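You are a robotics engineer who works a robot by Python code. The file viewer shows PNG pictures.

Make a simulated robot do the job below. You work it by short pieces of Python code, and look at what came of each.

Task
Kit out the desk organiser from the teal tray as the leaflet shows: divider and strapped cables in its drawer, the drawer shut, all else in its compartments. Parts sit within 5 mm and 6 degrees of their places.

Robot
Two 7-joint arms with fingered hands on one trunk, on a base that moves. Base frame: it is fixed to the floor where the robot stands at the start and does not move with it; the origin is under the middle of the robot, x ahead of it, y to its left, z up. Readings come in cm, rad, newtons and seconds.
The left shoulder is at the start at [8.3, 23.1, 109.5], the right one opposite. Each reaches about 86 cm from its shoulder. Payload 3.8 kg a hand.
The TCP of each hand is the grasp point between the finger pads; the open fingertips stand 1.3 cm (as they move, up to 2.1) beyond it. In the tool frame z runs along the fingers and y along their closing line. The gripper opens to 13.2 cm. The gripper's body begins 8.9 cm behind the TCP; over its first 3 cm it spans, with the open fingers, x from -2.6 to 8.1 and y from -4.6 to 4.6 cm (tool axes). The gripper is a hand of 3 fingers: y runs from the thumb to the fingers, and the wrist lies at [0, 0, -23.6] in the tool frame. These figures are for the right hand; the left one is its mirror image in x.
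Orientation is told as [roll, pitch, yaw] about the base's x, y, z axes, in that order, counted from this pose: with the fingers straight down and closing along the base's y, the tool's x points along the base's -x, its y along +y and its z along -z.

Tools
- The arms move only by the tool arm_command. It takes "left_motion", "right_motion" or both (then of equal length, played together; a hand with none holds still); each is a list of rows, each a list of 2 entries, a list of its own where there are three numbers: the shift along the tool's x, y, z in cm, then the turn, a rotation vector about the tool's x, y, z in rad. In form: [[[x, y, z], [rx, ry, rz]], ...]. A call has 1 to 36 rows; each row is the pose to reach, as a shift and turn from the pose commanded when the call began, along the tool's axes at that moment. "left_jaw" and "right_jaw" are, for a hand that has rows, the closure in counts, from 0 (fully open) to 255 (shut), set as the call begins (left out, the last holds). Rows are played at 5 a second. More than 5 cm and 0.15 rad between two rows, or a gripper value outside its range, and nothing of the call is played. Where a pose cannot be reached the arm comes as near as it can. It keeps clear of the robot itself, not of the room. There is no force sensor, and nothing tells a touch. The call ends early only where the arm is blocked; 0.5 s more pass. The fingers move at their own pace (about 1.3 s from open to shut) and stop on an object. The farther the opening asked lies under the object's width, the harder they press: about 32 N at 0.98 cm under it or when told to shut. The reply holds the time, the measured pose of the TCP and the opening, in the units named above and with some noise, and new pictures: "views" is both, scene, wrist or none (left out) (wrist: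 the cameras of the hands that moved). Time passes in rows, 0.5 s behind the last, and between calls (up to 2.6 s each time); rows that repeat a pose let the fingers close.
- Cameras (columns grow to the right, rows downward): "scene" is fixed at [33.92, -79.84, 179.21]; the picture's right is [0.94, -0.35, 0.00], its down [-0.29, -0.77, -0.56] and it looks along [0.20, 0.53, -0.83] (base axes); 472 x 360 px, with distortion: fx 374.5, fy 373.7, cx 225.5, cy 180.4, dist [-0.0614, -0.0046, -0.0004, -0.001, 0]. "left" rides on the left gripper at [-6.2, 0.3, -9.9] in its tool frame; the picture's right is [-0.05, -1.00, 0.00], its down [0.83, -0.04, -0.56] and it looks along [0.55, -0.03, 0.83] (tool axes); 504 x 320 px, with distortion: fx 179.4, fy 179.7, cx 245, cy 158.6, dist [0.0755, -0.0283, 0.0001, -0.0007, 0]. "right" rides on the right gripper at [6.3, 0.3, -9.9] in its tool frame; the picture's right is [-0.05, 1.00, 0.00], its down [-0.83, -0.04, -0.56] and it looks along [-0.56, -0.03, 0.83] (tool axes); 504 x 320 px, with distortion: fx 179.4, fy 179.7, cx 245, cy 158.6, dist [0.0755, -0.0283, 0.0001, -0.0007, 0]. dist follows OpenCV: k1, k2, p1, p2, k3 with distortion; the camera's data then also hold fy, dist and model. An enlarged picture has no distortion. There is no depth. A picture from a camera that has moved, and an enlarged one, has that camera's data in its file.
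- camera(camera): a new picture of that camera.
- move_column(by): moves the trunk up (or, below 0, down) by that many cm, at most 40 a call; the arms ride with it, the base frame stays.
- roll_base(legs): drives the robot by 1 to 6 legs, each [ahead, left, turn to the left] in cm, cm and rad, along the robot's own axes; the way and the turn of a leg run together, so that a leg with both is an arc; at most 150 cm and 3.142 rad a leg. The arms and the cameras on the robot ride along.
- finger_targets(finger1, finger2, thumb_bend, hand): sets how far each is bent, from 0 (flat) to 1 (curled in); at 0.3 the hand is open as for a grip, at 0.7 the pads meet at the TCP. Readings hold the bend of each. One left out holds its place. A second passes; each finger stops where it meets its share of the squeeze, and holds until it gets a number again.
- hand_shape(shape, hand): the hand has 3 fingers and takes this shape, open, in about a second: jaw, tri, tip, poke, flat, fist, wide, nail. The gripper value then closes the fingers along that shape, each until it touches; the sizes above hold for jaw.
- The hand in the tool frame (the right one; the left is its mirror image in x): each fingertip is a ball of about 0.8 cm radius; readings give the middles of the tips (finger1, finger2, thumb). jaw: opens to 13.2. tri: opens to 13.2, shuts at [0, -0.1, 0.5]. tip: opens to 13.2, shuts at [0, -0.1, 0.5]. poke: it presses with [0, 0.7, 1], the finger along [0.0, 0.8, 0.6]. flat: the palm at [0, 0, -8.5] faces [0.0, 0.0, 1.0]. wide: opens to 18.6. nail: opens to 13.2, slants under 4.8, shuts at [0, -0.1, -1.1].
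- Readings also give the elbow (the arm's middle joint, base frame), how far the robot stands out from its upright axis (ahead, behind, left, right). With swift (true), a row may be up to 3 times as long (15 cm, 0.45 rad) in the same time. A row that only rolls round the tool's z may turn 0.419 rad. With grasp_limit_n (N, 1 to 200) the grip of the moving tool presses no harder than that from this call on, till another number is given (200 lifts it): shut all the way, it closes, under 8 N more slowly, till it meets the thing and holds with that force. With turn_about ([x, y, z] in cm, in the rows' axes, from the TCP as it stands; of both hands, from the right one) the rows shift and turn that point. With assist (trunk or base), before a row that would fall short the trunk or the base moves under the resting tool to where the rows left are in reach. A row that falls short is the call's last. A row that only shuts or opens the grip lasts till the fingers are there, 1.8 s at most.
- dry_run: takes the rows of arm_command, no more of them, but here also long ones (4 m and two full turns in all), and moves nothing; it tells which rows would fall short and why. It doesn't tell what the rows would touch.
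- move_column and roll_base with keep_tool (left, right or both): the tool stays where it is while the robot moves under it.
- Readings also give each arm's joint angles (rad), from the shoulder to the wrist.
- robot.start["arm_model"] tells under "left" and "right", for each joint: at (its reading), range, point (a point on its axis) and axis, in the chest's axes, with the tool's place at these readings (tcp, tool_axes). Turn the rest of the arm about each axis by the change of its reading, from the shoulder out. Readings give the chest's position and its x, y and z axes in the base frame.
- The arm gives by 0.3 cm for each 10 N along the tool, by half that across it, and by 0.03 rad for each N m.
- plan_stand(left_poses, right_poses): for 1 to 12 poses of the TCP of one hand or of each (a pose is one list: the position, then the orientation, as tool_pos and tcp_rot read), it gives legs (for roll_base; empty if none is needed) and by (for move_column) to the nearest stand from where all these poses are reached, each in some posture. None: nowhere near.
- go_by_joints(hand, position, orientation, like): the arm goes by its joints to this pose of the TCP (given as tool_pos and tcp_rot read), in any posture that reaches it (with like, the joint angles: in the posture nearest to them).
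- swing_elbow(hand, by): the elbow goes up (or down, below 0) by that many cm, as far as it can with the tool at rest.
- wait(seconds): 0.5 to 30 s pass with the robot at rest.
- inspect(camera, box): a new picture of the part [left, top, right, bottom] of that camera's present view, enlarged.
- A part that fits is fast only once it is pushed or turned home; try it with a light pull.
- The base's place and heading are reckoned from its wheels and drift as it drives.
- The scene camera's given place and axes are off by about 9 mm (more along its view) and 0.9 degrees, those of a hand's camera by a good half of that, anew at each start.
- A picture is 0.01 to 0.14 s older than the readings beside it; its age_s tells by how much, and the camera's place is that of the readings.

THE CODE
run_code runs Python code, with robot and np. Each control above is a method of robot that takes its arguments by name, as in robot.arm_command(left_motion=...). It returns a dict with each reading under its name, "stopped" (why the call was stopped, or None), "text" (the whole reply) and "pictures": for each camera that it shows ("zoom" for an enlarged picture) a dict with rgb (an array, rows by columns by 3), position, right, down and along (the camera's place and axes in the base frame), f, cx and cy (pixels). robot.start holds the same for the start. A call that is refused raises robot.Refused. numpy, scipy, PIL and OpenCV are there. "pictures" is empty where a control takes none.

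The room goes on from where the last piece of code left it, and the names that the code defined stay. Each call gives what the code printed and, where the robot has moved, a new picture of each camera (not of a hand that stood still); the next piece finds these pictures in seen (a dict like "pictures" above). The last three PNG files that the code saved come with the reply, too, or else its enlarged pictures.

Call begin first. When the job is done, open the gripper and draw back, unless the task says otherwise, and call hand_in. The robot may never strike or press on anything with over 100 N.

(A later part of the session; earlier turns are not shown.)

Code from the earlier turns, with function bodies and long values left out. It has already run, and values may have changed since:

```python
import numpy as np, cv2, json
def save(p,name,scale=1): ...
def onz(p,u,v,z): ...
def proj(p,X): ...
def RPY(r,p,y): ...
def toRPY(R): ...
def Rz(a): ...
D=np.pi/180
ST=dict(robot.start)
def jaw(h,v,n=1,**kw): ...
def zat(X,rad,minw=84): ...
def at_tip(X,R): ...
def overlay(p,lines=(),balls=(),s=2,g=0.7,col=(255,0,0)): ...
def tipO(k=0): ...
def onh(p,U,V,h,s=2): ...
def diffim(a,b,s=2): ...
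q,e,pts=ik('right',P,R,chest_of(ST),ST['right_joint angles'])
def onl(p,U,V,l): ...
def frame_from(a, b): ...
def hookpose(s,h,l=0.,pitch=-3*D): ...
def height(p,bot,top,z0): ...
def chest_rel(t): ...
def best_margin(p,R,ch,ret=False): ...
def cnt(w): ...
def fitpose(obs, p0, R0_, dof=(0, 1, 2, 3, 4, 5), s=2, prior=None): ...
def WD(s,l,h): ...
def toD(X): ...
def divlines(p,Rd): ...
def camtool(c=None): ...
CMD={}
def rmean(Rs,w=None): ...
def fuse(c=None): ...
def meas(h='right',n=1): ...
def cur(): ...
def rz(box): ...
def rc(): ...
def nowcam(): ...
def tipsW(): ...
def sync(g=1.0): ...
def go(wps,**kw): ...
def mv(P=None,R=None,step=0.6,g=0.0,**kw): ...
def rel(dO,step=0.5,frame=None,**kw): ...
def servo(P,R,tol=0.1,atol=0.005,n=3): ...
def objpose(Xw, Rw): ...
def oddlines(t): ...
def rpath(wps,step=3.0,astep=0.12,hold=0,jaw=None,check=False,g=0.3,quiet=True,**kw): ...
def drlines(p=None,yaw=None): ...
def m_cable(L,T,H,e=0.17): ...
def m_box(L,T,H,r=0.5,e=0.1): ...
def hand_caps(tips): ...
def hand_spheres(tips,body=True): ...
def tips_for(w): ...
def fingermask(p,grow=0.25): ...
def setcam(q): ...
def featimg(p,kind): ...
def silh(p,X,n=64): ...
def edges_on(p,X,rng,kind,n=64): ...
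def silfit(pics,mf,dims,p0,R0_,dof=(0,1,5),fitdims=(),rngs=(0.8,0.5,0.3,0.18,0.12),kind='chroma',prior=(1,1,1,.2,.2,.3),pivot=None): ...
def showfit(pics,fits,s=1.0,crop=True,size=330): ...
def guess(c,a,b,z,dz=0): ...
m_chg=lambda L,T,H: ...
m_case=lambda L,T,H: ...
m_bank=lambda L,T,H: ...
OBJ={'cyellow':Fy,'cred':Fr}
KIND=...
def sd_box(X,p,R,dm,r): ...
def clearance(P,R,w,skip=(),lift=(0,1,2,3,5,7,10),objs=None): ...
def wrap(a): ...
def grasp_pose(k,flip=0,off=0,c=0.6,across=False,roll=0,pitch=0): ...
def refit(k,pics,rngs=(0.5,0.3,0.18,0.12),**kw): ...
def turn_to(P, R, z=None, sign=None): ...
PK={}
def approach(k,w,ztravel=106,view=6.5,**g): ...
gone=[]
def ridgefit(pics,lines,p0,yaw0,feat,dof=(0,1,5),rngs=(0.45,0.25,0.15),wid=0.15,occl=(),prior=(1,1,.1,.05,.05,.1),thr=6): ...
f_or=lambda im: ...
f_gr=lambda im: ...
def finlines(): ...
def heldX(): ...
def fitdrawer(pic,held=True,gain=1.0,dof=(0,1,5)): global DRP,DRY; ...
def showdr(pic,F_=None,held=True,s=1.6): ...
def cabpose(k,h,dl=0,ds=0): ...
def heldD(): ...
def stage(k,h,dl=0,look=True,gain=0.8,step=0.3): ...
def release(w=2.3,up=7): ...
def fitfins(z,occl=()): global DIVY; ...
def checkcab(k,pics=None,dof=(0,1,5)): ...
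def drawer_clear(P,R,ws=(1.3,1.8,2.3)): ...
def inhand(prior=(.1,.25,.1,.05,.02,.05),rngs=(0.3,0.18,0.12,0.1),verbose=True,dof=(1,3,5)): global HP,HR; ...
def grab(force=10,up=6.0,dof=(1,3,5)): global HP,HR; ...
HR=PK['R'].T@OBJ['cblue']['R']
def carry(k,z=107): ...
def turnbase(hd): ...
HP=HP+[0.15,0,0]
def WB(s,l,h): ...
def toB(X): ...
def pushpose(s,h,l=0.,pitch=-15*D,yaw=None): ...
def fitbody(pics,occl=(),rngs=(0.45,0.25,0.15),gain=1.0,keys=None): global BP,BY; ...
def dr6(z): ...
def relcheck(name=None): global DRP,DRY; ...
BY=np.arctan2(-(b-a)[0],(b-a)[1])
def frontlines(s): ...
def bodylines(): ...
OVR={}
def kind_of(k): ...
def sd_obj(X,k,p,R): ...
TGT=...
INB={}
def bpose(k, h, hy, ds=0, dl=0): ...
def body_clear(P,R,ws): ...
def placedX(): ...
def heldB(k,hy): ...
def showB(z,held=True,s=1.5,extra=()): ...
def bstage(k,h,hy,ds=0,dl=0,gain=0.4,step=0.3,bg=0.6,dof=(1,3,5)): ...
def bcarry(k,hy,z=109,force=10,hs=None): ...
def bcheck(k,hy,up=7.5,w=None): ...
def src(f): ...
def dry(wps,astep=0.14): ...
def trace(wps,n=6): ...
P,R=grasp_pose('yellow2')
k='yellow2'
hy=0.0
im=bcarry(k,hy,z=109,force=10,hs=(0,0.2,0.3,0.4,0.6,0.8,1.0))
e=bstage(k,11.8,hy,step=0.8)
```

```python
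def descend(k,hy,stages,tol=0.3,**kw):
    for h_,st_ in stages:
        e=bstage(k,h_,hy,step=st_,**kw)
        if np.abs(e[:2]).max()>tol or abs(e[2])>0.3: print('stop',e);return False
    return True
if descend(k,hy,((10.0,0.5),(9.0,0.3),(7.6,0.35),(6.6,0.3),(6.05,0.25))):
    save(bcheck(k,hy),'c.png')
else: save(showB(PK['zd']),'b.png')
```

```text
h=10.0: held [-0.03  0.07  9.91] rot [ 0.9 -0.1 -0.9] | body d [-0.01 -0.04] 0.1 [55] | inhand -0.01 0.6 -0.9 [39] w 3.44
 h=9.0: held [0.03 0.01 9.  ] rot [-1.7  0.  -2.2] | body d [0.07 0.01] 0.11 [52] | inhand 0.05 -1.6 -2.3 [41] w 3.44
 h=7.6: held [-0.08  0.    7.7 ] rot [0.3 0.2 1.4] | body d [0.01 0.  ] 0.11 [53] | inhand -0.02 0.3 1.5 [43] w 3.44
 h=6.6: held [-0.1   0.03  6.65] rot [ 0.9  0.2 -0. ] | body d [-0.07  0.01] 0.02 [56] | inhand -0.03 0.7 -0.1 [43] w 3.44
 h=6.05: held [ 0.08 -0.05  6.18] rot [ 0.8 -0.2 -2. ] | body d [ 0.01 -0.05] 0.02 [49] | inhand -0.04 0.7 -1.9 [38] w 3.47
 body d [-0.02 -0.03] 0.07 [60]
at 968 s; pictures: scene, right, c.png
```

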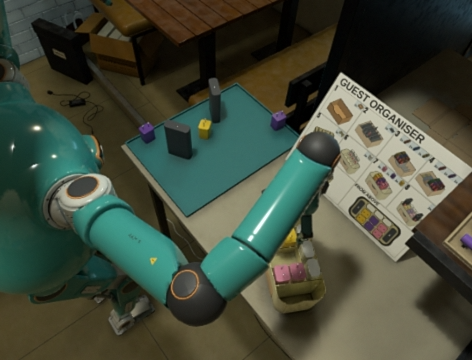

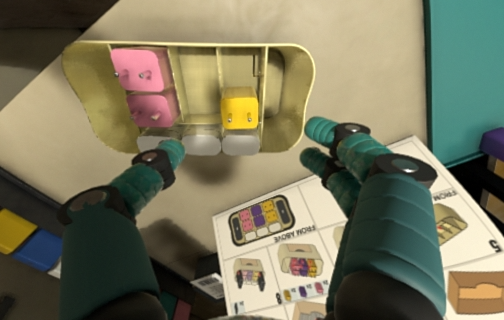

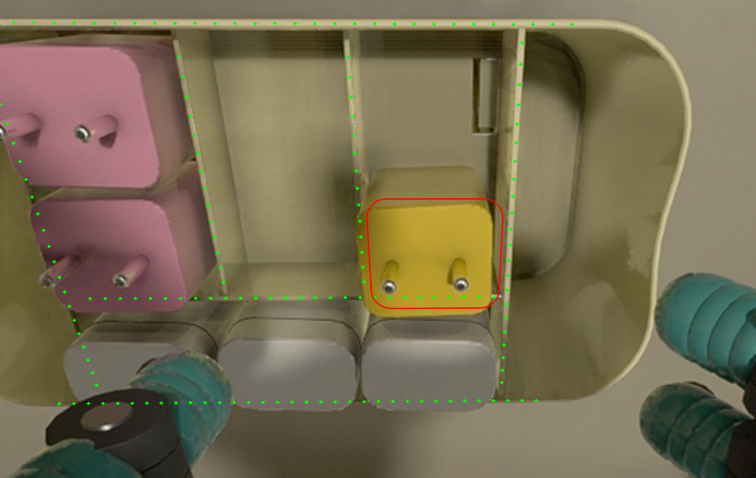

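```python
import types
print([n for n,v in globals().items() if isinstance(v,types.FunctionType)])
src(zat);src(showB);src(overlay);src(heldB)
z=zat(WB(0.2,4.58,11),3.2)
save(z['rgb'],'z.png',1.5)
```

```text
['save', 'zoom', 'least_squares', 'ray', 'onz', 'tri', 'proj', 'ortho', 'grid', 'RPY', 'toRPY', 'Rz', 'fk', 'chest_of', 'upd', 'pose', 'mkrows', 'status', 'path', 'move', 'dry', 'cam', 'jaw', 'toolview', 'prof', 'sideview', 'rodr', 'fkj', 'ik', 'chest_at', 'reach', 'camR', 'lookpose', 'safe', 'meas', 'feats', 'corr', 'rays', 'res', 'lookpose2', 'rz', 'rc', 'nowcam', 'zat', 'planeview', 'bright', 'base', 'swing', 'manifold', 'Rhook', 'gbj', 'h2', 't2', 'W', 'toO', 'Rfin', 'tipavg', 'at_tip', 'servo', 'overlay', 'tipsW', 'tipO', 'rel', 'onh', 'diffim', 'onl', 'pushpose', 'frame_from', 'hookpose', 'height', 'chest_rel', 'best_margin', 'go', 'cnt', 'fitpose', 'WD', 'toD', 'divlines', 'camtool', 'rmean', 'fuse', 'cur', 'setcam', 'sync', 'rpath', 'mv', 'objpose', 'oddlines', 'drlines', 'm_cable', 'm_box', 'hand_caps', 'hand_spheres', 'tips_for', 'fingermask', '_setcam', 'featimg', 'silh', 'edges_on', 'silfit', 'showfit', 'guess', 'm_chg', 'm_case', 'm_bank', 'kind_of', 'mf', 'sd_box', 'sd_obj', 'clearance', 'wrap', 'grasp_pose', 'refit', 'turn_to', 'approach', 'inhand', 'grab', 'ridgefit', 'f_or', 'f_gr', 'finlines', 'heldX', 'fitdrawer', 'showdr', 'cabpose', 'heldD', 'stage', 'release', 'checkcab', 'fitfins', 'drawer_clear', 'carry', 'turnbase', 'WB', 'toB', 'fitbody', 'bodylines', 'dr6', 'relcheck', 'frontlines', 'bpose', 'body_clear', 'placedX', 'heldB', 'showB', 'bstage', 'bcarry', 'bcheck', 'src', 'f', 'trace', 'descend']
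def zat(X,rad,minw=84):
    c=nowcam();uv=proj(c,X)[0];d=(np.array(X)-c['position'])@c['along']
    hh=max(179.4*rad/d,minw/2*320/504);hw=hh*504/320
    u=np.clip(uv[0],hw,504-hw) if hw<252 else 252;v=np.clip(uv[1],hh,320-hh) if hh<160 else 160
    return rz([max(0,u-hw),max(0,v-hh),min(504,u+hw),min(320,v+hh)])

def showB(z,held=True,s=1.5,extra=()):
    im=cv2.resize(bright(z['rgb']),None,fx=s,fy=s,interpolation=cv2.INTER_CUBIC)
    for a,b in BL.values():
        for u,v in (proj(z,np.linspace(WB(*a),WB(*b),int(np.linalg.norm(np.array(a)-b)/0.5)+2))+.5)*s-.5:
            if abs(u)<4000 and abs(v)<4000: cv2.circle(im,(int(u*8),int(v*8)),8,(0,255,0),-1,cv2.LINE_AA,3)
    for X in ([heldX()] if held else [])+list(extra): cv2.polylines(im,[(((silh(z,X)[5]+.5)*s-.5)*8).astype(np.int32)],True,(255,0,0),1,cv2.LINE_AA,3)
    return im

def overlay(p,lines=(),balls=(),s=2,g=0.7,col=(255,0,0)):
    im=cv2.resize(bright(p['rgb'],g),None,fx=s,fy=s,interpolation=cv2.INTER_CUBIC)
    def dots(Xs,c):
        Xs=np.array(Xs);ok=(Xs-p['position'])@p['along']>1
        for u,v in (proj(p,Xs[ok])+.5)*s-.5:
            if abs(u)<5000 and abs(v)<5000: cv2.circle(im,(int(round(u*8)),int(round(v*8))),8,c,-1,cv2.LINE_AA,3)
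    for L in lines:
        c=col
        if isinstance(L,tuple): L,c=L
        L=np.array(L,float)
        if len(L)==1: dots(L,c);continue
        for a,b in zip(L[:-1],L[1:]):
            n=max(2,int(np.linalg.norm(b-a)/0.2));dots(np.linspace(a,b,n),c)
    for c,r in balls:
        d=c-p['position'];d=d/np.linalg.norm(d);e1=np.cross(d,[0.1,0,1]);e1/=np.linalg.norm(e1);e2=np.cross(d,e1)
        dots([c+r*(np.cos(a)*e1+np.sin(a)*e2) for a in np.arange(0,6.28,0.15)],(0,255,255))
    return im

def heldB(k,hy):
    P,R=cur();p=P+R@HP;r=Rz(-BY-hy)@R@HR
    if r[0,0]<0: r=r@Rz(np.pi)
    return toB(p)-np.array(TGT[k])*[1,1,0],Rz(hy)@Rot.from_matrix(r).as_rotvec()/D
at 968 s; pictures: z.png
```

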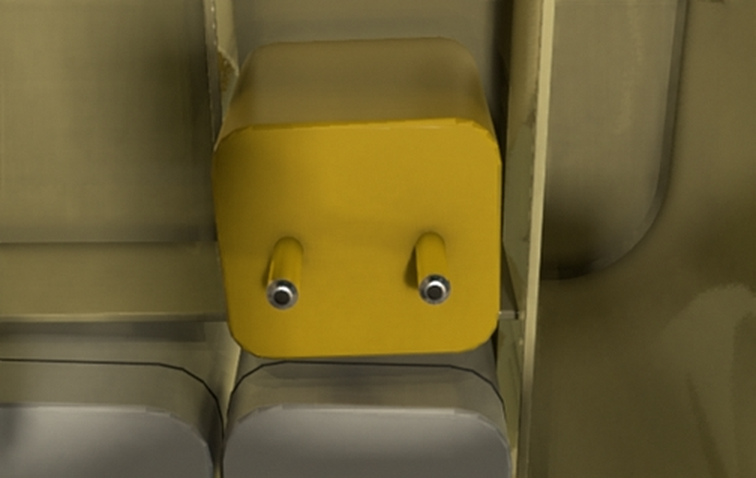

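```python
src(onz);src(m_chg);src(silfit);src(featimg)
pts=[toB(onz(z,((u+.5)/1.5-.5,(v+.5)/1.5-.5),87.92+12.43)) for u,v in ((283,295),(436,291))]
print(pts,np.mean(pts,0),np.linalg.norm(pts[0]-pts[1]),np.degrees(np.arctan2(-(pts[1]-pts[0])[0],(pts[1]-pts[0])[1])))
```

```text
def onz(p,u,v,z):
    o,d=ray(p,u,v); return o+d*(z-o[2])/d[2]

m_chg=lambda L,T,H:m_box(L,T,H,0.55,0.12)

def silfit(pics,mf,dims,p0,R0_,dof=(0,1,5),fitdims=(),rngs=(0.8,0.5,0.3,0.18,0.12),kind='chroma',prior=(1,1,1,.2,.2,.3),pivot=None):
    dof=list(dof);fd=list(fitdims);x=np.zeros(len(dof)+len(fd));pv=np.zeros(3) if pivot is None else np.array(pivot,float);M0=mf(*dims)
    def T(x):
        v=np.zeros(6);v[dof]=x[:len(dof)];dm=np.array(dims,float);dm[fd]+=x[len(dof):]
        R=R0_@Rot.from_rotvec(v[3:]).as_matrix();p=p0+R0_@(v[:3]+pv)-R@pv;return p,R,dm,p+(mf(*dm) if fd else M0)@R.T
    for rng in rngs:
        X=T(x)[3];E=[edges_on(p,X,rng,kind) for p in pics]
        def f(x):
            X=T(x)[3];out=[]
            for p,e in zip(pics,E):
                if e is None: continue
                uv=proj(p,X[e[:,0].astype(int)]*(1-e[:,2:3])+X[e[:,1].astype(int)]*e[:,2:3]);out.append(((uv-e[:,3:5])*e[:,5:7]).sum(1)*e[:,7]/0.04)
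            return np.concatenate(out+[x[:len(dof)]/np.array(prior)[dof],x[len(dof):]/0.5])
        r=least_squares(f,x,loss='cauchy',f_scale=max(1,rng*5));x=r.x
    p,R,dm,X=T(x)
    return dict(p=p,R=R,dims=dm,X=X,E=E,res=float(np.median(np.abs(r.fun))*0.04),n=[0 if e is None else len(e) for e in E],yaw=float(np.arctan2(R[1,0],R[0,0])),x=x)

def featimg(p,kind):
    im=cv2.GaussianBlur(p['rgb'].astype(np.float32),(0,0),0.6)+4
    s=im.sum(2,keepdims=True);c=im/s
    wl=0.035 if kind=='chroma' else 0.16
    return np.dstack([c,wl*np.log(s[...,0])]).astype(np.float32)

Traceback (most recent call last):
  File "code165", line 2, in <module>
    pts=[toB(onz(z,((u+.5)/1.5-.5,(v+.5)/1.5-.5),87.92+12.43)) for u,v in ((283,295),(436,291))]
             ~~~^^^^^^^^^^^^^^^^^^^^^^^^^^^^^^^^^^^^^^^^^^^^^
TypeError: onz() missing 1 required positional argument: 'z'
at 968 s; pictures: none, as the robot has not moved
```

```python
def prongs(k,z=None,rad=0.62,H=12.40):
    s,l,_=TGT[k];z=z or zat(WB(s,l,11.6),2.8);im=cv2.GaussianBlur(z['rgb'].astype(np.float32),(0,0),0.8)+3
    sat=(im.max(2)-im.min(2))/im.max(2);out=[];uvs=[]
    for dl in (-0.95,0.95):
        uv=proj(z,WB(s,l+dl,H))[0];ppc=z['f']/((WB(s,l+dl,H)-z['position'])@z['along'])
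        yy,xx=np.mgrid[:sat.shape[0],:sat.shape[1]];m=(np.hypot(xx-uv[0],yy-uv[1])<rad*ppc)
        thr=0.55*np.median(sat[m]);b=((sat<thr)&m).astype(np.uint8);b=cv2.morphologyEx(b,cv2.MORPH_CLOSE,np.ones((5,5),np.uint8))
        n,lab,stt,cen=cv2.connectedComponentsWithStats(b)
        if n<2: return None,z,[]
        i=1+np.argmax(stt[1:,4]);(u,v),r=cv2.minEnclosingCircle(np.argwhere(lab==i)[:,::-1].astype(np.float32));uvs.append((u,v,r))
        out.append(toB(onz(z,u,v,87.92+H)))
    d=out[1]-out[0];c=np.mean(out,0)
    print(k,'ds,dl',(c-[s,l,0])[:2].round(2),'gap',round(np.linalg.norm(d),2),'yaw',round(np.degrees(np.arctan2(-d[0],d[1])),1),'r',[round(a[2]/ppc,2) for a in uvs])
    return c,z,uvs
c,z,uvs=prongs('yellow2',z);print(uvs)
c,z2,uvs=prongs('pink1');c,z3,uvs=prongs('pink2')
```

```text
yellow2 ds,dl [ 0.2  -0.25] gap 1.9 yaw 1.2 r [np.float64(0.18), np.float64(0.17)]
[(188.0, 195.5, 9.708344459533691), (289.70587158203125, 193.0, 9.208388328552246)]
pink1 ds,dl [0.04 0.06] gap 1.94 yaw -0.5 r [np.float64(0.2), np.float64(0.16)]
pink2 ds,dl [-0.02  0.12] gap 1.9 yaw -1.7 r [np.float64(0.23), np.float64(0.18)]
at 968 s; pictures: 2121_zoom.png, 2122_zoom.png
```

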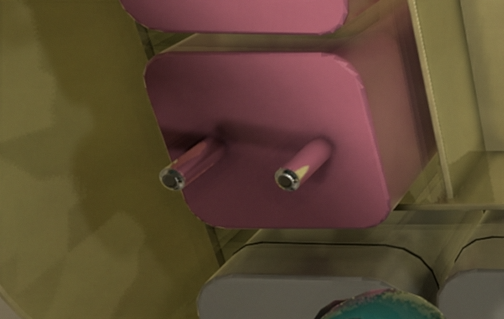

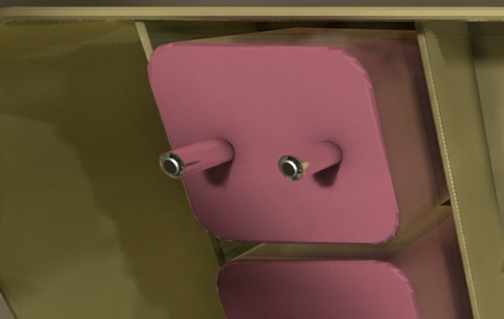

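```python
def regrip_in(k,c0,yaw,hy=0.0,c=0.3,w=4.6,force=8):
    global HP,HR
    H=KIND[kind_of(k)][1][2];me=INB.pop(k,None)
    OBJ[k]=dict(OBJ[k],p=WB(c0[0],c0[1],TGT[k][2]),R=Rz(BY+hy+yaw),yaw=BY+hy+yaw)
    P,R=grasp_pose(k,c=c);print('clear',body_clear(P,R,(w-1.2,w)))
    jaw('right',cnt(w));go([(np.r_[P[:2],CMD['p'][2]],R),(P+[0,0,2.6],R,1.2)]);sync(0.5);servo(P+[0,0,1.2],R,tol=0.1,n=2);mv(P,R,step=0.4);meas()
    if np.linalg.norm(cur()[0]-P)>0.12: sync(0.6);servo(P,R,tol=0.1,n=2)
    print('err',cur()[0]-P,np.array([(t-OBJ[k]['p'])@OBJ[k]['R'] for t in tipsW()]).round(2).tolist())
    PK.update(k=k,P=P,R=R,rad=2.8)
regrip_in('yellow2',(0.40,4.33),1.2*D)
save(showB(zat(WB(0.2,4.58,10),5),held=False),'b.png')
```

```text
clear (0.02, 'wall')
servo err [-0.01 -0.    0.02] 0.26 n 1
servo err [ 0.07 -0.03  0.04] 0.26 n 0
err [-0.07  0.03 -0.04] [[-1.34, 3.1, 4.68], [1.16, 3.15, 4.6], [-0.13, -3.26, 4.74]]
at 975 s; pictures: scene, right, b.png
```

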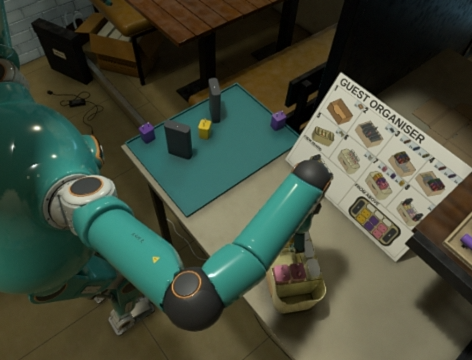

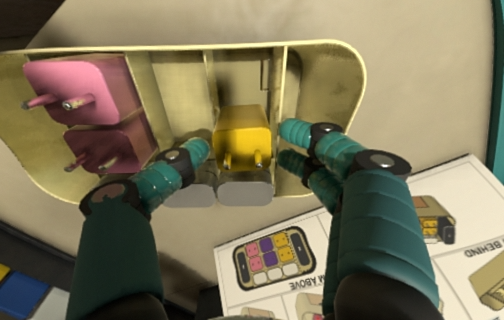

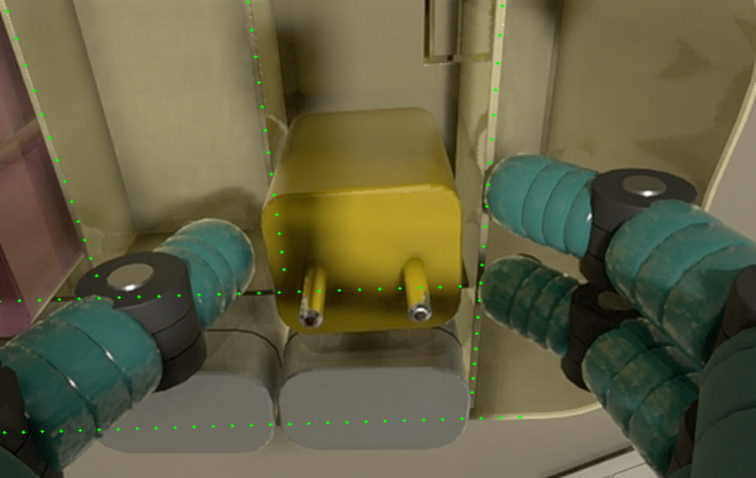

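```python
mv(CMD['p']+[0,0,0.17],step=0.2,g=0);jaw('right',255,grasp_limit_n=7);meas();print(ST['right_fingertips'],ST['right_gripper_width'])
c,z,uvs=prongs('yellow2')
mv(CMD['p']+Rz(BY)@np.array([0.2-c[0],4.58-c[1],0.06]),Rz(-1.0*D)@CMD['R'],step=0.15,g=0);meas()
c,z,uvs=prongs('yellow2')
save(showB(zat(WB(0.2,4.58,10),5),held=False),'b.png')
```

```text
[[1.18, 2.58, 0.53], [-1.13, 2.67, 0.46], [-0.02, -2.5, 0.43]] 3.43
yellow2 ds,dl [ 0.14 -0.09] gap 1.9 yaw 0.2 r [np.float64(0.26), np.float64(0.22)]
yellow2 ds,dl [0.43 0.02] gap 2.29 yaw 2.3 r [np.float64(0.41), np.float64(0.42)]
at 979 s; pictures: scene, right, b.png
```

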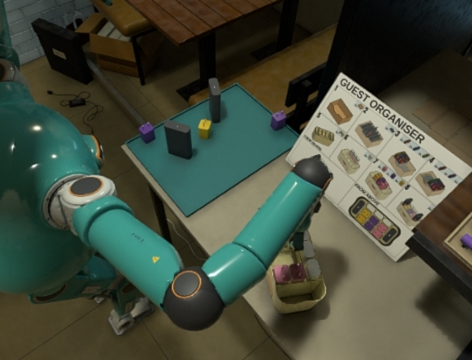

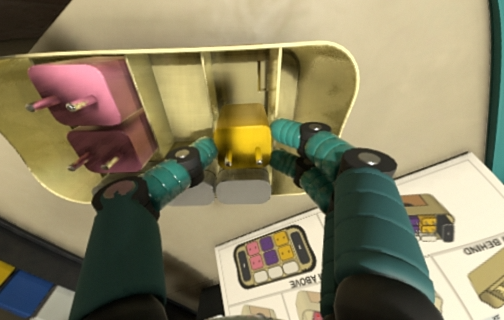

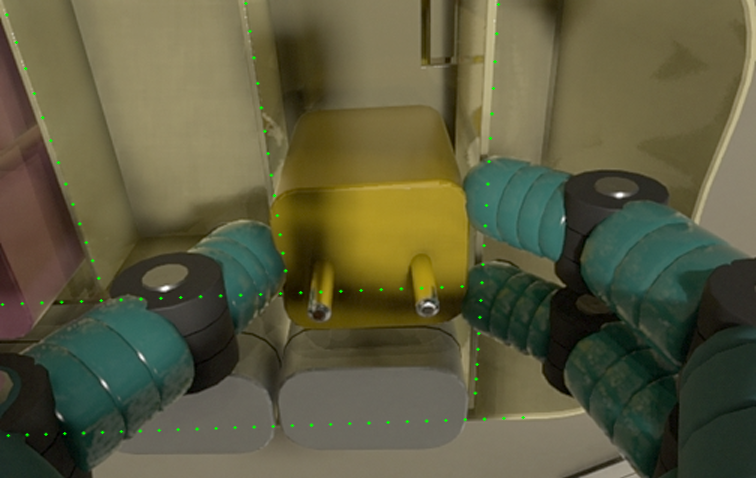

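```python
c,z,uvs=prongs('yellow2',rad=0.33)
X0_=WB(*TGT['yellow2'])+KIND['chgx'][0](*KIND['chgx'][1])@Rz(BY).T
top=X0_[X0_[:,2]>X0_[:,2].max()-0.15]
im=showB(z,held=False,extra=[top])
for u,v,r in uvs: cv2.circle(im,(int((u+.5)*1.5),int((v+.5)*1.5)),int(r*1.5),(0,255,255),1)
save(im,'b.png')
```

```text
yellow2 ds,dl [ 0.04 -0.09] gap 1.9 yaw -1.6 r [np.float64(0.26), np.float64(0.21)]
at 979 s; pictures: b.png
```

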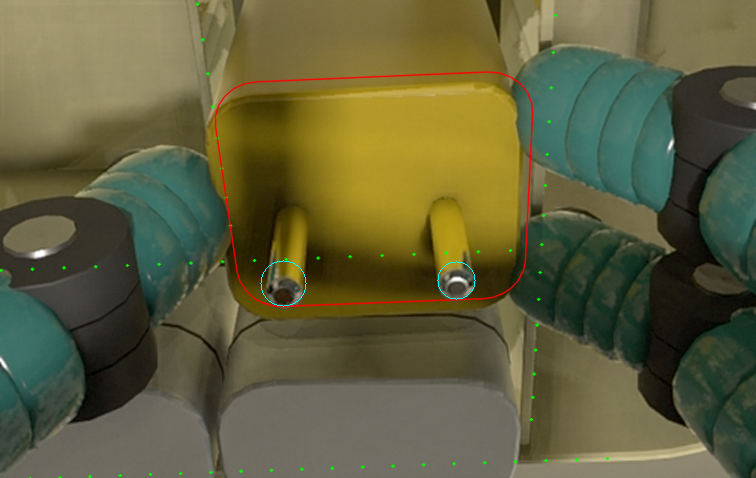

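```python
mv(CMD['p']+Rz(BY)@np.array([-0.08,0.04,-0.06]),step=0.15,g=0);meas()
save(bcheck(k,hy),'c.png');c,z,uvs=prongs('yellow2',rad=0.5)
```

```text
body d [ 0.04 -0.05] -0.04 [58]
yellow2 ds,dl [-0.   -0.05] gap 1.91 yaw 0.5 r [np.float64(0.18), np.float64(0.18)]
at 985 s; pictures: scene, right, c.png
```

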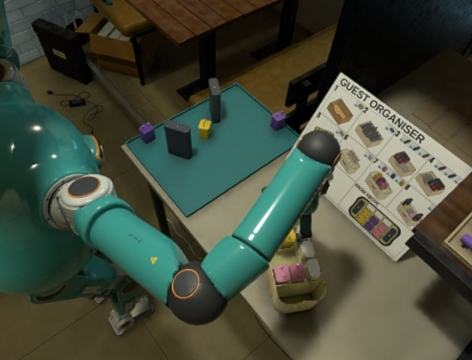

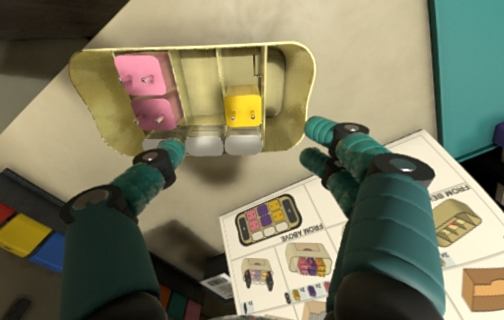

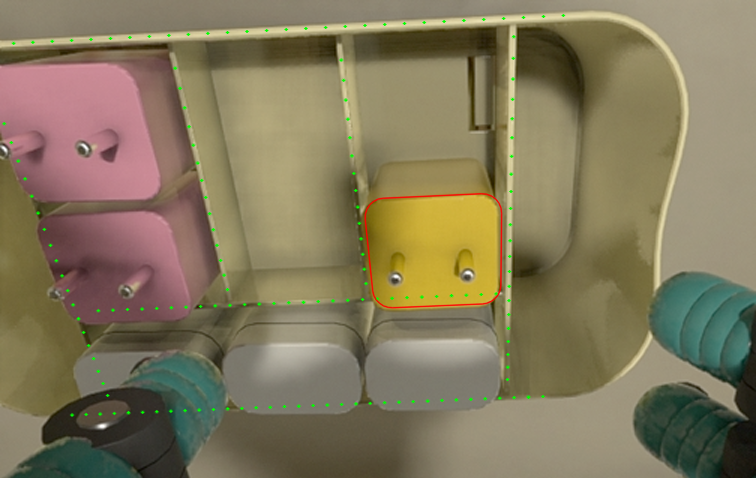

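```python
for k_ in gone: print(k_,OBJ[k_]['p'].round(1))
go([(np.r_[CMD['p'][:2],109],None)])
def setkind(k,kind):
    if kind_of(k)==kind: return
    if kind=='chg': OVR.pop(k)
    else: OVR[k]=kind
    y=wrap(OBJ[k]['yaw']+np.pi/2);y=y if abs(y-30*D)<np.pi/2 else wrap(y+np.pi)
    OBJ[k]=dict(OBJ[k],yaw=y,R=Rz(y),dims=np.array(KIND[kind][1]))
k='yellow1';setkind(k,'chg');print(OBJ[k]['yaw']/D,kind_of(k),clearance(*grasp_pose(k,c=1.0),4.3,skip=gone+[k]))
save(approach(k,4.3,109,flip=0,c=1.0),'a.png')
```

```text
cyellow [ 46.8 -25.1  88.4]
cblue [ 58.2 -16.4  88.4]
corange [51.8  1.2 88.4]
cgreen [64.6 -6.8 88.4]
cpurple [70.   6.8 88.4]
cred [ 45.6 -18.2  88.4]
caseB [ 53.8 -22.6  88.4]
caseA [ 38.5 -11.3  88.4]
caseC [51.   5.8 88.4]
pink1 [36.7 -4.9 88.4]
pink2 [44.2 -0.3 88.4]
yellow2 [ 61.9 -48.3  93.6]
56.82818361881629 chg (1.88, 'bank1')
 refit yellow1 d [ 0.06 -0.    0.  ] dyaw -0.3 res 0.011 [64] 
 refit yellow1 d [-0.04 -0.01  0.  ] dyaw 0.3 res 0.027 [64, 64] 
 clearance (1.89, 'bank1')
servo err [ 0.05 -0.07 -0.03] 0.45 n 1
 at grasp err [-0.   -0.01 -0.07]
 tips in object [[-1.22, 2.91, 3.92], [1.13, 3.0, 3.82], [-0.06, -3.17, 3.97]]
at 997 s; pictures: scene, right, a.png
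```

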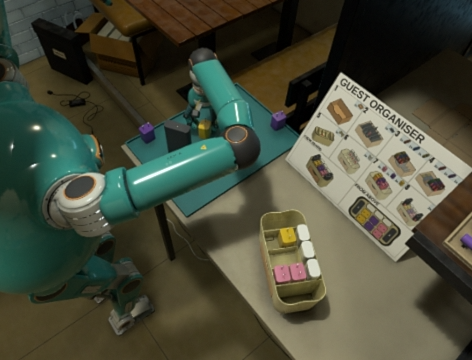

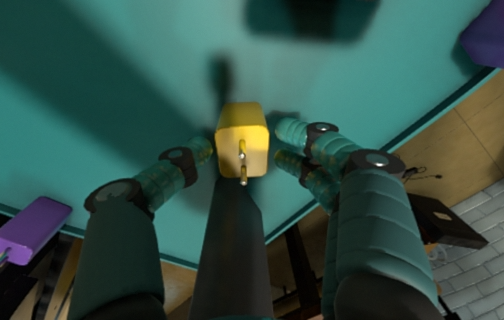

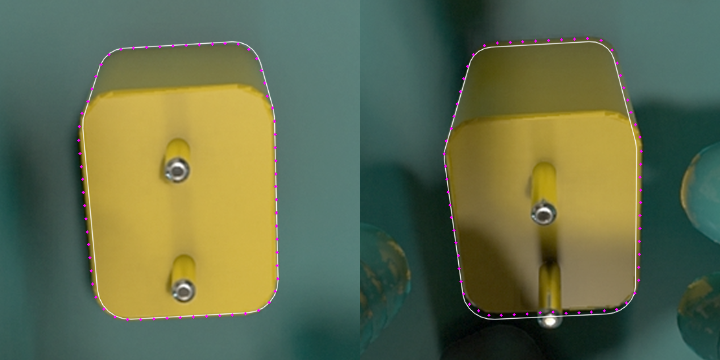

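```python
im=grab(force=10,up=6);mv(np.r_[CMD['p'][:2],107],step=2)
P,R=objpose(np.array([59,-15,88.35]),Rz(75*D))
turn_to(P+[0,0,2.0],R,z=107);meas();sync(0.6)
mv(P+[0,0,0.5],R,step=0.5);meas();sync(0.6);mv(P+[0,0,0.05],R,step=0.25);Pm,Rm=meas()
p=Pm+Rm@HP;Ro=Rm@HR;print(p);y=np.arctan2(Ro[1,0],Ro[0,0])
release(4.4,7)
OBJ[k]=dict(OBJ[k],p=np.r_[p[:2],88.35],R=Rz(y),yaw=y);gone.remove(k);setkind(k,'chgx');print(OBJ[k]['yaw']/D)
save(approach(k,4.8,float(CMD['p'][2]),flip=0,c=0.45),'a.png')
```

```text
width 2.79 [[1.21, 2.11, 0.49], [-1.18, 2.09, 0.58], [0.02, -2.28, 0.44]]
 inhand change [ 0.   -0.06  0.  ] [-0.   0.  -0.6] res 0.017 [40] w 2.79
[ 59.02 -15.01  88.29]
-14.872013574742247
 refit yellow1 d [ 0.11 -0.03  0.  ] dyaw 0.0 res 0.015 [64] 
 refit yellow1 d [-0.04  0.02  0.  ] dyaw 0.1 res 0.021 [64, 64] 
 clearance (3.93, 'bank1')
servo err [-0.08 -0.09 -0.05] 0.16 n 1
 at grasp err [-0.    0.16  0.09]
servo err [-0.07  0.01  0.01] 0.16 n 1
 tips in object [[-1.15, 3.22, 4.54], [1.26, 3.2, 4.56], [0.0, -3.24, 4.64]]
at 1023 s; pictures: scene, right, a.png
```

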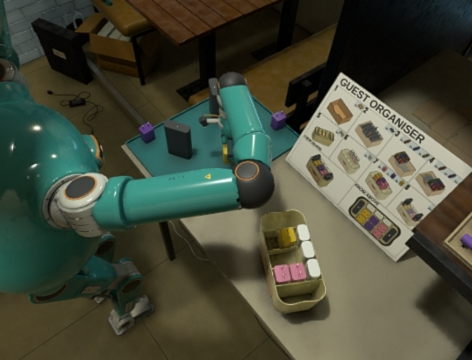

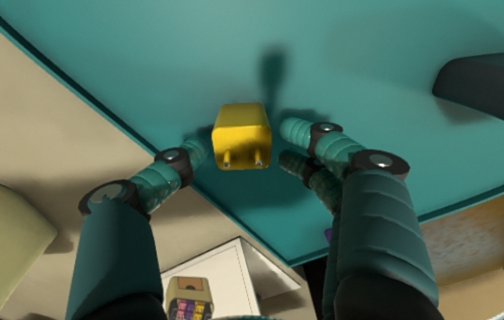

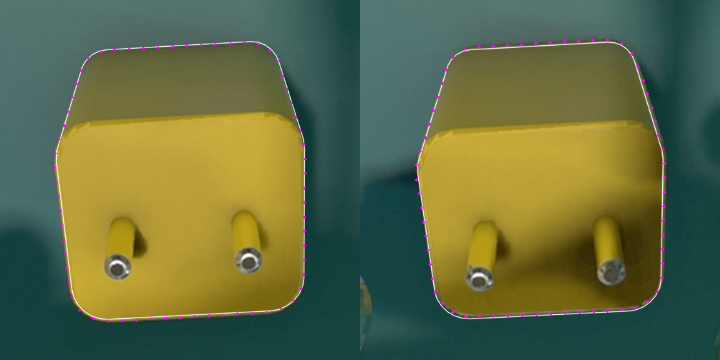

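```python
def descend(k,hy,stages,tol=0.3,freeze=True,**kw):
    global HP,HR
    for h_,st_ in stages:
        hp,hr=HP.copy(),HR.copy();e=bstage(k,h_,hy,step=st_,**kw)
        if freeze:
            HP,HR=hp,hr;p,r=heldB(k,hy);e=p-[kw.get('ds',0),kw.get('dl',0),h_];print('    frozen',p,r.round(1))
        if np.abs(e[:2]).max()>tol or abs(e[2])>0.3: print('stop',e);return False
    return True
hy=0.0
im=bcarry(k,hy,z=109,force=10,hs=(0,0.1,0.2,0.3,0.4,0.6))
descend(k,hy,((12.0,0.8),(11.1,0.4)))
save(im,'a.png');save(showB(PK['zd']),'b.png')
```

```text
width 3.26 [[1.13, 2.54, 0.44], [-1.25, 2.5, 0.47], [0.03, -2.49, 0.36]]
 inhand change [ 0.   -0.05  0.  ] [ 0.98  0.   -0.97] res 0.044 [42] w 3.24
[(5.68, (-0.16, 'wall')), (5.78, (-0.06, 'wall')), (5.88, (0.04, 'wall')), (5.98, (0.14, 'rim')), (6.08, (0.18, 'rim')), (6.28, (0.3, 'rim'))]
 h=12.0: held [ 0.17 -0.12 12.09] rot [-1.2  0.2  0. ] | body d [ 0.   -0.01] -0.13 [39] | inhand 0.11 -1.3 -0.2 [38] w 3.24
    frozen [ 0.17 -0.12 12.09] [0.  0.2 0.2]
 h=11.1: held [ 0.14  0.03 11.12] rot [-1.   0.2 -0.7] | body d [-0.    0.01] -0.07 [35] | inhand 0.09 -1.0 -1.0 [37] w 3.24
    frozen [ 0.14  0.03 11.12] [0.  0.2 0.3]
at 1035 s; pictures: scene, right, a.png, b.png
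```

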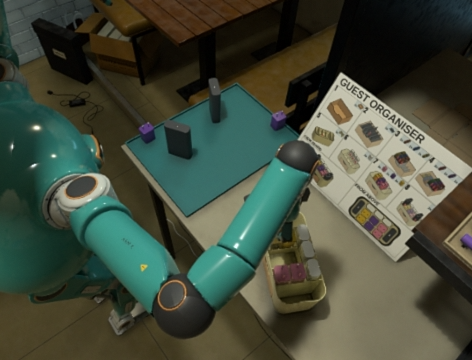

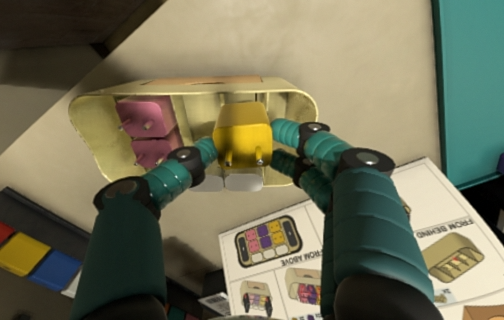

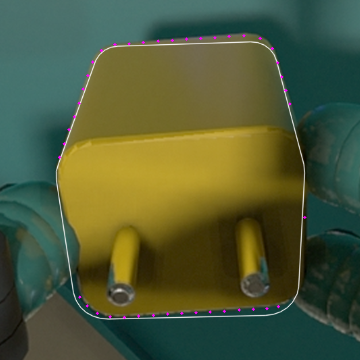

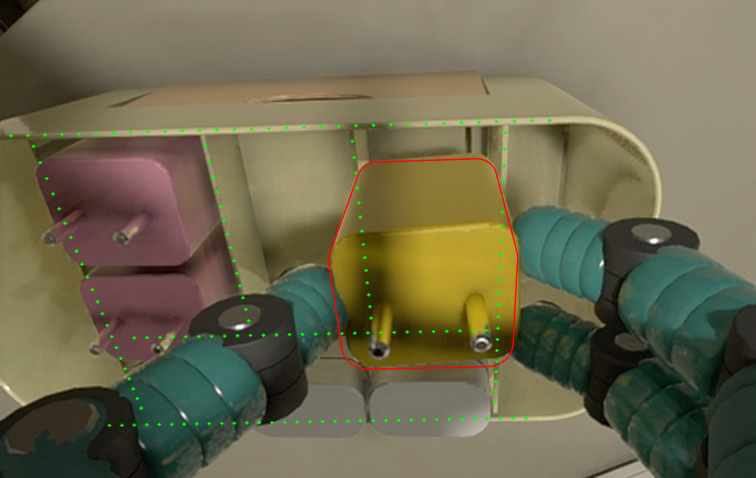

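```python
meas();hb=heldB(k,hy)[0][2];print(hb)
c,z,uvs=prongs(k,rad=0.4,H=hb+6.72,z=zat(WB(-3.31,4.58,hb+4),3.6))
im=showB(z)
for u,v,r in uvs: cv2.circle(im,(int((u+.5)*1.5),int((v+.5)*1.5)),int(r*1.5),(0,255,255),1)
save(im,'b.png')
hp,hr=HP.copy(),HR.copy()
save(inhand(prior=(.3,.25,.1,.05,.03,.15),rngs=(0.35,0.25,0.15,0.1),dof=(0,1,3,5)),'a.png');print(heldB(k,hy),hp,HP)
```

```text
11.121441670787235
yellow1 ds,dl [-0.12  0.16] gap 1.87 yaw 1.0 r [np.float64(0.26), np.float64(0.21)]
 inhand change [-0.13  0.12  0.  ] [-0.7   0.    3.03] res 0.015 [41] w 3.24
(array([ 0.02,  0.1 , 11.12]), array([-0.67,  0.25,  3.3 ])) [0.03 0.01 5.04] [0.15 0.08 5.04]
at 1036 s; pictures: scene, b.png, a.png
```

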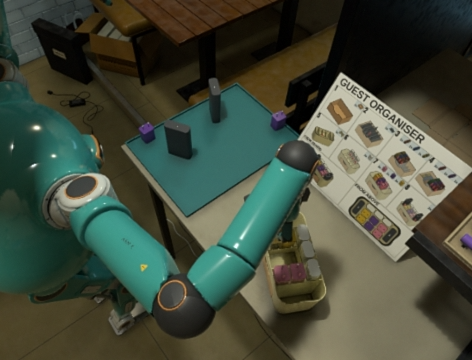

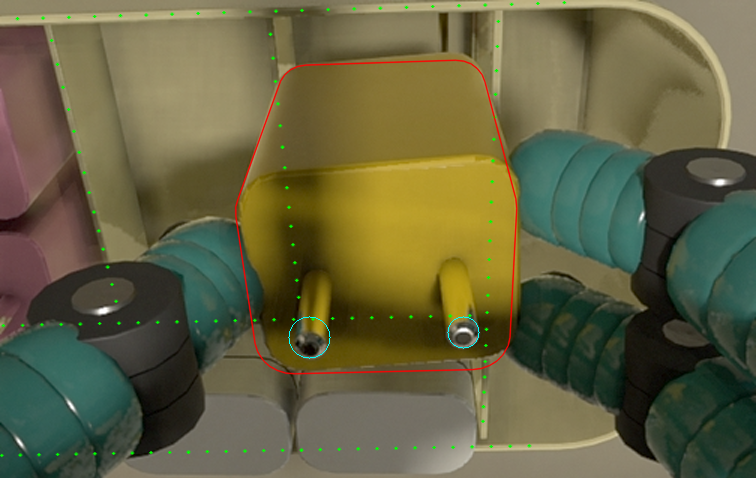

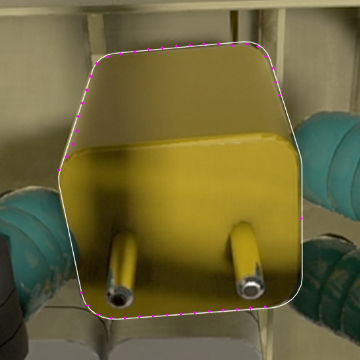

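```python
print([(h_,body_clear(*bpose(k,h_,hy),(3.45,4.4))) for h_ in (5.8,5.9,6.0,6.1,6.2,6.4)])
ok=descend(k,hy,((10.9,0.25),(10.2,0.25),(9.2,0.3),(7.8,0.35),(6.7,0.3)))
save(showB(PK['zd']),'b.png')
```

```text
[(5.8, (-0.03, 'wall')), (5.9, (0.07, 'wall')), (6.0, (0.12, 'yellow2')), (6.1, (0.12, 'yellow2')), (6.2, (0.12, 'yellow2')), (6.4, (0.14, 'yellow2'))]
 h=10.9: held [ 0.05  0.07 10.77] rot [-0.2  0.  -0.4] | body d [-0.04 -0.04] 0.03 [33] | inhand 0.0 -0.3 -0.2 [41] w 3.24
    frozen [ 0.05  0.09 10.77] [ 0.1  0.  -0.1]
 h=10.2: held [-0.06  0.02 10.19] rot [0.5 0.1 0.4] | body d [0.01 0.05] 0.04 [33] | inhand -0.02 0.3 0.5 [35] w 3.26
    frozen [-0.06  0.02 10.19] [ 0.2  0.1 -0. ]
 h=9.2: held [0.08 0.04 9.16] rot [ 0.1  0.  -0.2] | body d [-0.05 -0.04] 0.06 [29] | inhand -0.01 -0.1 -0.1 [31] w 3.28
    frozen [0.08 0.06 9.16] [ 0.2  0.  -0.1]
 h=7.8: held [0.08 0.13 7.84] rot [ 0.5 -0.2  1.8] | body d [-0.04  0.04] -0.16 [25] | inhand -0.03 0.8 1.9 [32] w 3.28
    frozen [0.08 0.1  7.84] [-0.3 -0.2 -0.1]
 h=6.7: held [-0.09 -0.02  6.76] rot [ 0.8 -0.2  0.2] | body d [-0.05  0.  ] -0.18 [23] | inhand -0.03 1.1 0.2 [13] w 3.28
    frozen [-0.09 -0.08  6.75] [-0.2 -0.2  0. ]
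at 1043 s; pictures: scene, right, b.png
```

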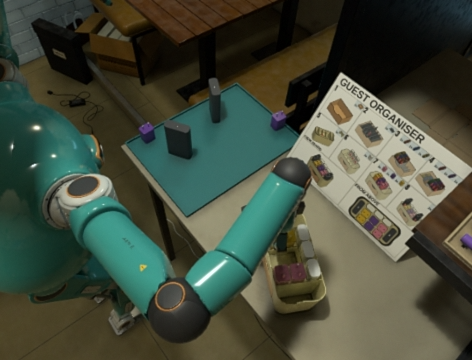

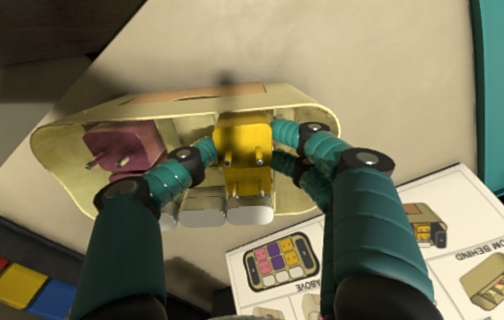

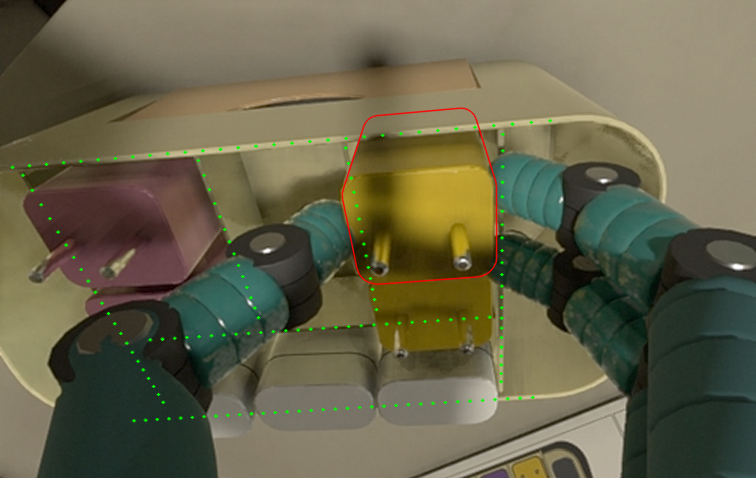

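```python
mv(*bpose(k,6.0,hy),step=0.25);meas();print(heldB(k,hy))
save(bcheck(k,hy),'c.png');c,z,uvs=prongs('yellow1',rad=0.5);c,z,uvs=prongs('yellow2',rad=0.4)
```

```text
(array([0.05, 0.14, 6.09]), array([-0.16, -0.22,  0.07]))
 body d [ 0.12 -0.05] -0.01 [23]
yellow1 ds,dl [ 0.03 -0.11] gap 1.91 yaw -1.5 r [np.float64(0.19), np.float64(0.18)]
yellow2 ds,dl [ 0.02 -0.04] gap 1.9 yaw -0.1 r [np.float64(0.22), np.float64(0.21)]
at 1050 s; pictures: scene, right, c.png
```

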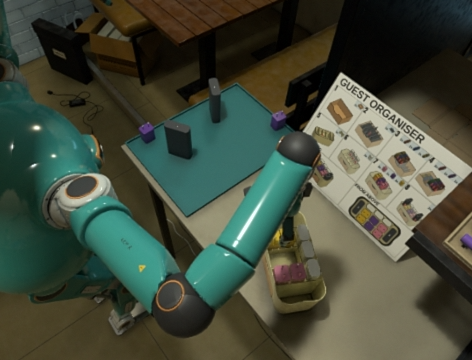

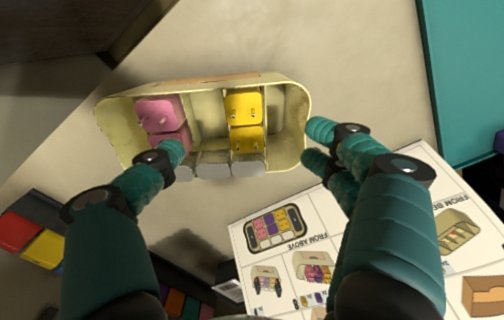

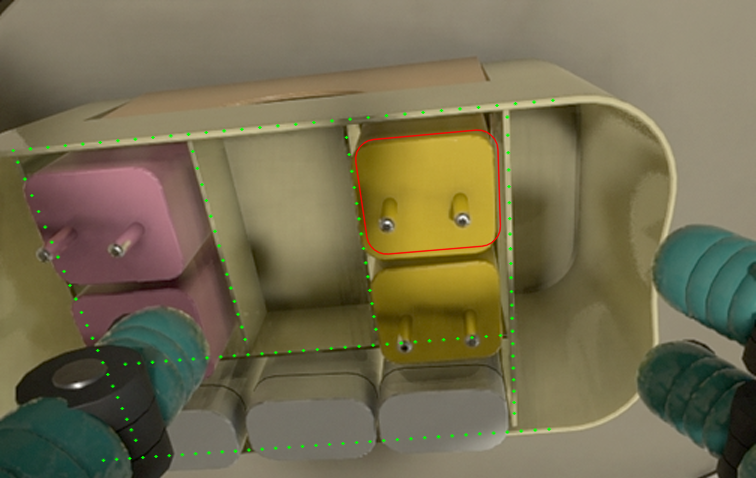

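```python
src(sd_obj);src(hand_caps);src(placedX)
go([(np.r_[CMD['p'][:2],109],None)])
def lowest(k,hy,c=0.3,roll=0,ds=0,ws=(2.85,3.7),extra=None):
    T=TGT[k]
    for h in np.arange(T[2],T[2]+4,0.05):
        R=RPY(roll,0,BY+hy);P=WB(T[0]+ds,T[1],h+5.05-c)-R@np.array([0,0,0.45]);cl=body_clear(P,R,ws)
        if cl[0]>0.08: return round(h-T[2],2),cl[1]
for hy_ in (90,-90):
    print('rear',hy_,[(r,lowest('purple1',hy_*D,roll=r*D)) for r in (-15,-8,0,8,15)])
INB['purple1']=dict(p=TGT['purple1'],yaw=np.pi/2)
for hy_ in (90,-90):
    print('front',hy_,[(r,lowest('purple2',hy_*D,roll=r*D)) for r in (-15,-8,0,8,15)])
INB.pop('purple1')
```

```text
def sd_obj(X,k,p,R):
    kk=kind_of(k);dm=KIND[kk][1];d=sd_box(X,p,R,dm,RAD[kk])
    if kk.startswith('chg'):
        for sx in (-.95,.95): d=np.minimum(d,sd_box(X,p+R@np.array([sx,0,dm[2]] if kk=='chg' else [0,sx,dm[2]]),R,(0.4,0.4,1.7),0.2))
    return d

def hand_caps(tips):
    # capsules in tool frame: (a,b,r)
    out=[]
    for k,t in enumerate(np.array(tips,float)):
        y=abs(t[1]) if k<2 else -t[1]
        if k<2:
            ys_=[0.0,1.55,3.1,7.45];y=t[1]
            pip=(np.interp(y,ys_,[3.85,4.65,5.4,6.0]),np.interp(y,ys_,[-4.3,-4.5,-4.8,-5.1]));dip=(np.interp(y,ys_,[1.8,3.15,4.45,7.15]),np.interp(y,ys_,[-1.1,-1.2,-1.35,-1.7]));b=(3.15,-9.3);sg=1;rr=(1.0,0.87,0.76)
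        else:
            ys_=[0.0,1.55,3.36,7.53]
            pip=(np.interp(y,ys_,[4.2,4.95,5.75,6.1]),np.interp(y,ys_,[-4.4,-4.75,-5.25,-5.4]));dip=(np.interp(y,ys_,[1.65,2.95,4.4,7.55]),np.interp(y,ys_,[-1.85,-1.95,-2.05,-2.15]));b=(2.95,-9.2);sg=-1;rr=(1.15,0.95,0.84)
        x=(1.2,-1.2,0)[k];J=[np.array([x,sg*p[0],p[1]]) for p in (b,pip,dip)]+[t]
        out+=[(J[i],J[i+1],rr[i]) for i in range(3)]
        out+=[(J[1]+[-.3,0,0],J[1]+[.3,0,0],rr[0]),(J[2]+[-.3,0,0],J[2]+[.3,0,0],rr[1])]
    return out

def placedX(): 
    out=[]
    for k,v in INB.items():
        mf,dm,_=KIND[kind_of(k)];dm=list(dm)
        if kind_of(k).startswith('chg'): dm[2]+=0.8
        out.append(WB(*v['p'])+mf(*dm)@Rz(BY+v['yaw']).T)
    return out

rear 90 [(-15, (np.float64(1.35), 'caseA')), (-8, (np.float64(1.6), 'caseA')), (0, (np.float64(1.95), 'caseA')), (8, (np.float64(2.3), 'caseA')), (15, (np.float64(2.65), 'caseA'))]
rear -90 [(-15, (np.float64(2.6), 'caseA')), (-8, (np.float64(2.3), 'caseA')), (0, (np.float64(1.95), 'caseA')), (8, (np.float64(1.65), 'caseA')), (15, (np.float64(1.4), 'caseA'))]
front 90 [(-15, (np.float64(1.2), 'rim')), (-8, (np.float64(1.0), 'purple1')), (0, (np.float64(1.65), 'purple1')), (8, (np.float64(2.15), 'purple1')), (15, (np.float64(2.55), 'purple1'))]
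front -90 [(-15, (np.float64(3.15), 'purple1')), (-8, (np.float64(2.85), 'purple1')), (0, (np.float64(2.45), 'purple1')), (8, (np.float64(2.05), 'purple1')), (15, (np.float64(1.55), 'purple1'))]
at 1050 s; pictures: scene, right
```

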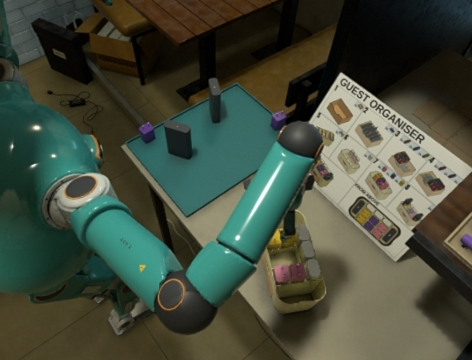

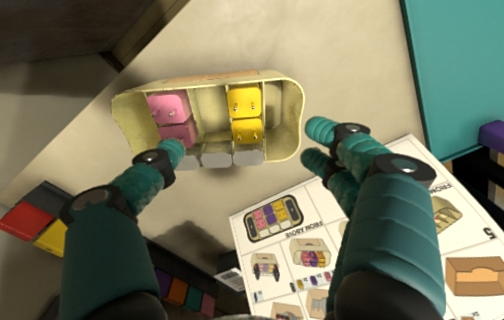

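```python
TGT['purple1']=(-3.31,0,5.68);TGT['purple2']=(0.20,0,5.68)
INB['pink2']['p']=(-3.33,-4.42,5.68);INB['yellow1']['p']=(-3.28,4.47,5.68)
for hy_ in (90,-90): print('front',hy_,lowest('purple1',hy_*D,c=0.35))
INB['purple1']=dict(p=TGT['purple1'],yaw=np.pi/2)
for hy_ in (90,-90): print('rear',hy_,lowest('purple2',hy_*D,c=0.35))
INB.pop('purple1')
k='purple1'
save(approach(k,4.3,109,flip=0,c=0.3),'a.png')
```

```text
front 90 (np.float64(0.65), 'rim')
front -90 (np.float64(0.6), 'rim')
rear 90 (np.float64(2.5), 'purple1')
rear -90 (np.float64(2.0), 'caseA')
 refit purple1 d [ 0.07 -0.06  0.  ] dyaw -1.6 res 0.027 [49] 
 refit purple1 d [ 0.01 -0.    0.  ] dyaw -0.0 res 0.018 [48, 53] 
 clearance (1.76, 'bank1')
servo err [-0.    0.01 -0.01] 0.39 n 1
 at grasp err [0.09 0.04 0.03]
 tips in object [[-1.14, 2.91, 4.71], [1.35, 2.87, 4.67], [0.1, -3.02, 4.87]]
at 1062 s; pictures: scene, right, a.png
```

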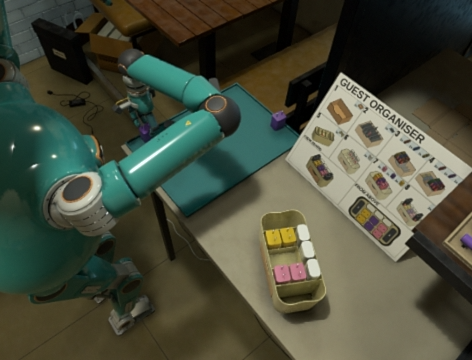

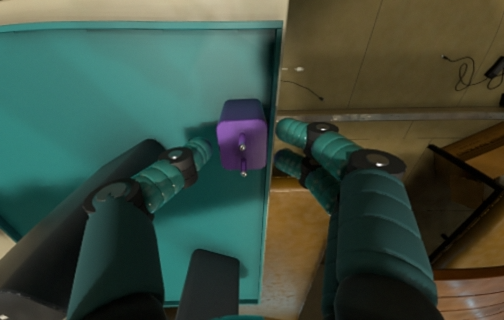

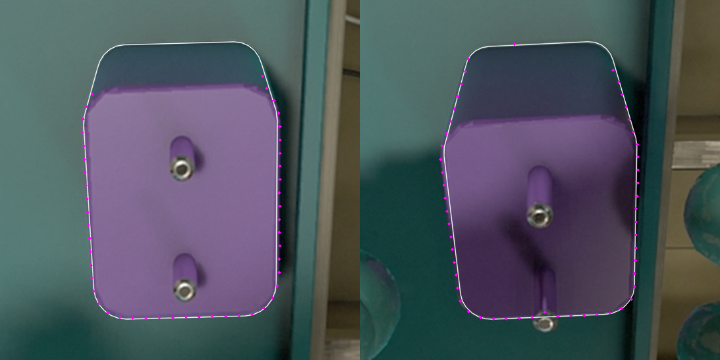

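```python
mv(CMD['p']+OBJ[k]['R']@np.array([-0.08,0,-0.13]),step=0.2,g=0);meas()
print(np.array([(t-OBJ[k]['p'])@OBJ[k]['R'] for t in tipsW()]).round(2).tolist())
hy=-90*D
im=grab(force=9,up=4);save(im,'a.png');print(HP)
```

```text
[[-1.27, 2.91, 4.68], [1.22, 2.87, 4.65], [-0.03, -3.02, 4.84]]
 width 2.91 [[1.24, 2.36, 0.55], [-1.18, 2.24, 0.45], [0.01, -2.18, 0.35]]
 inhand change [0.   0.06 0.  ] [0.25 0.   0.15] res 0.012 [41] w 2.91
[-0.08  0.09  5.13]
at 1067 s; pictures: scene, right, a.png
```

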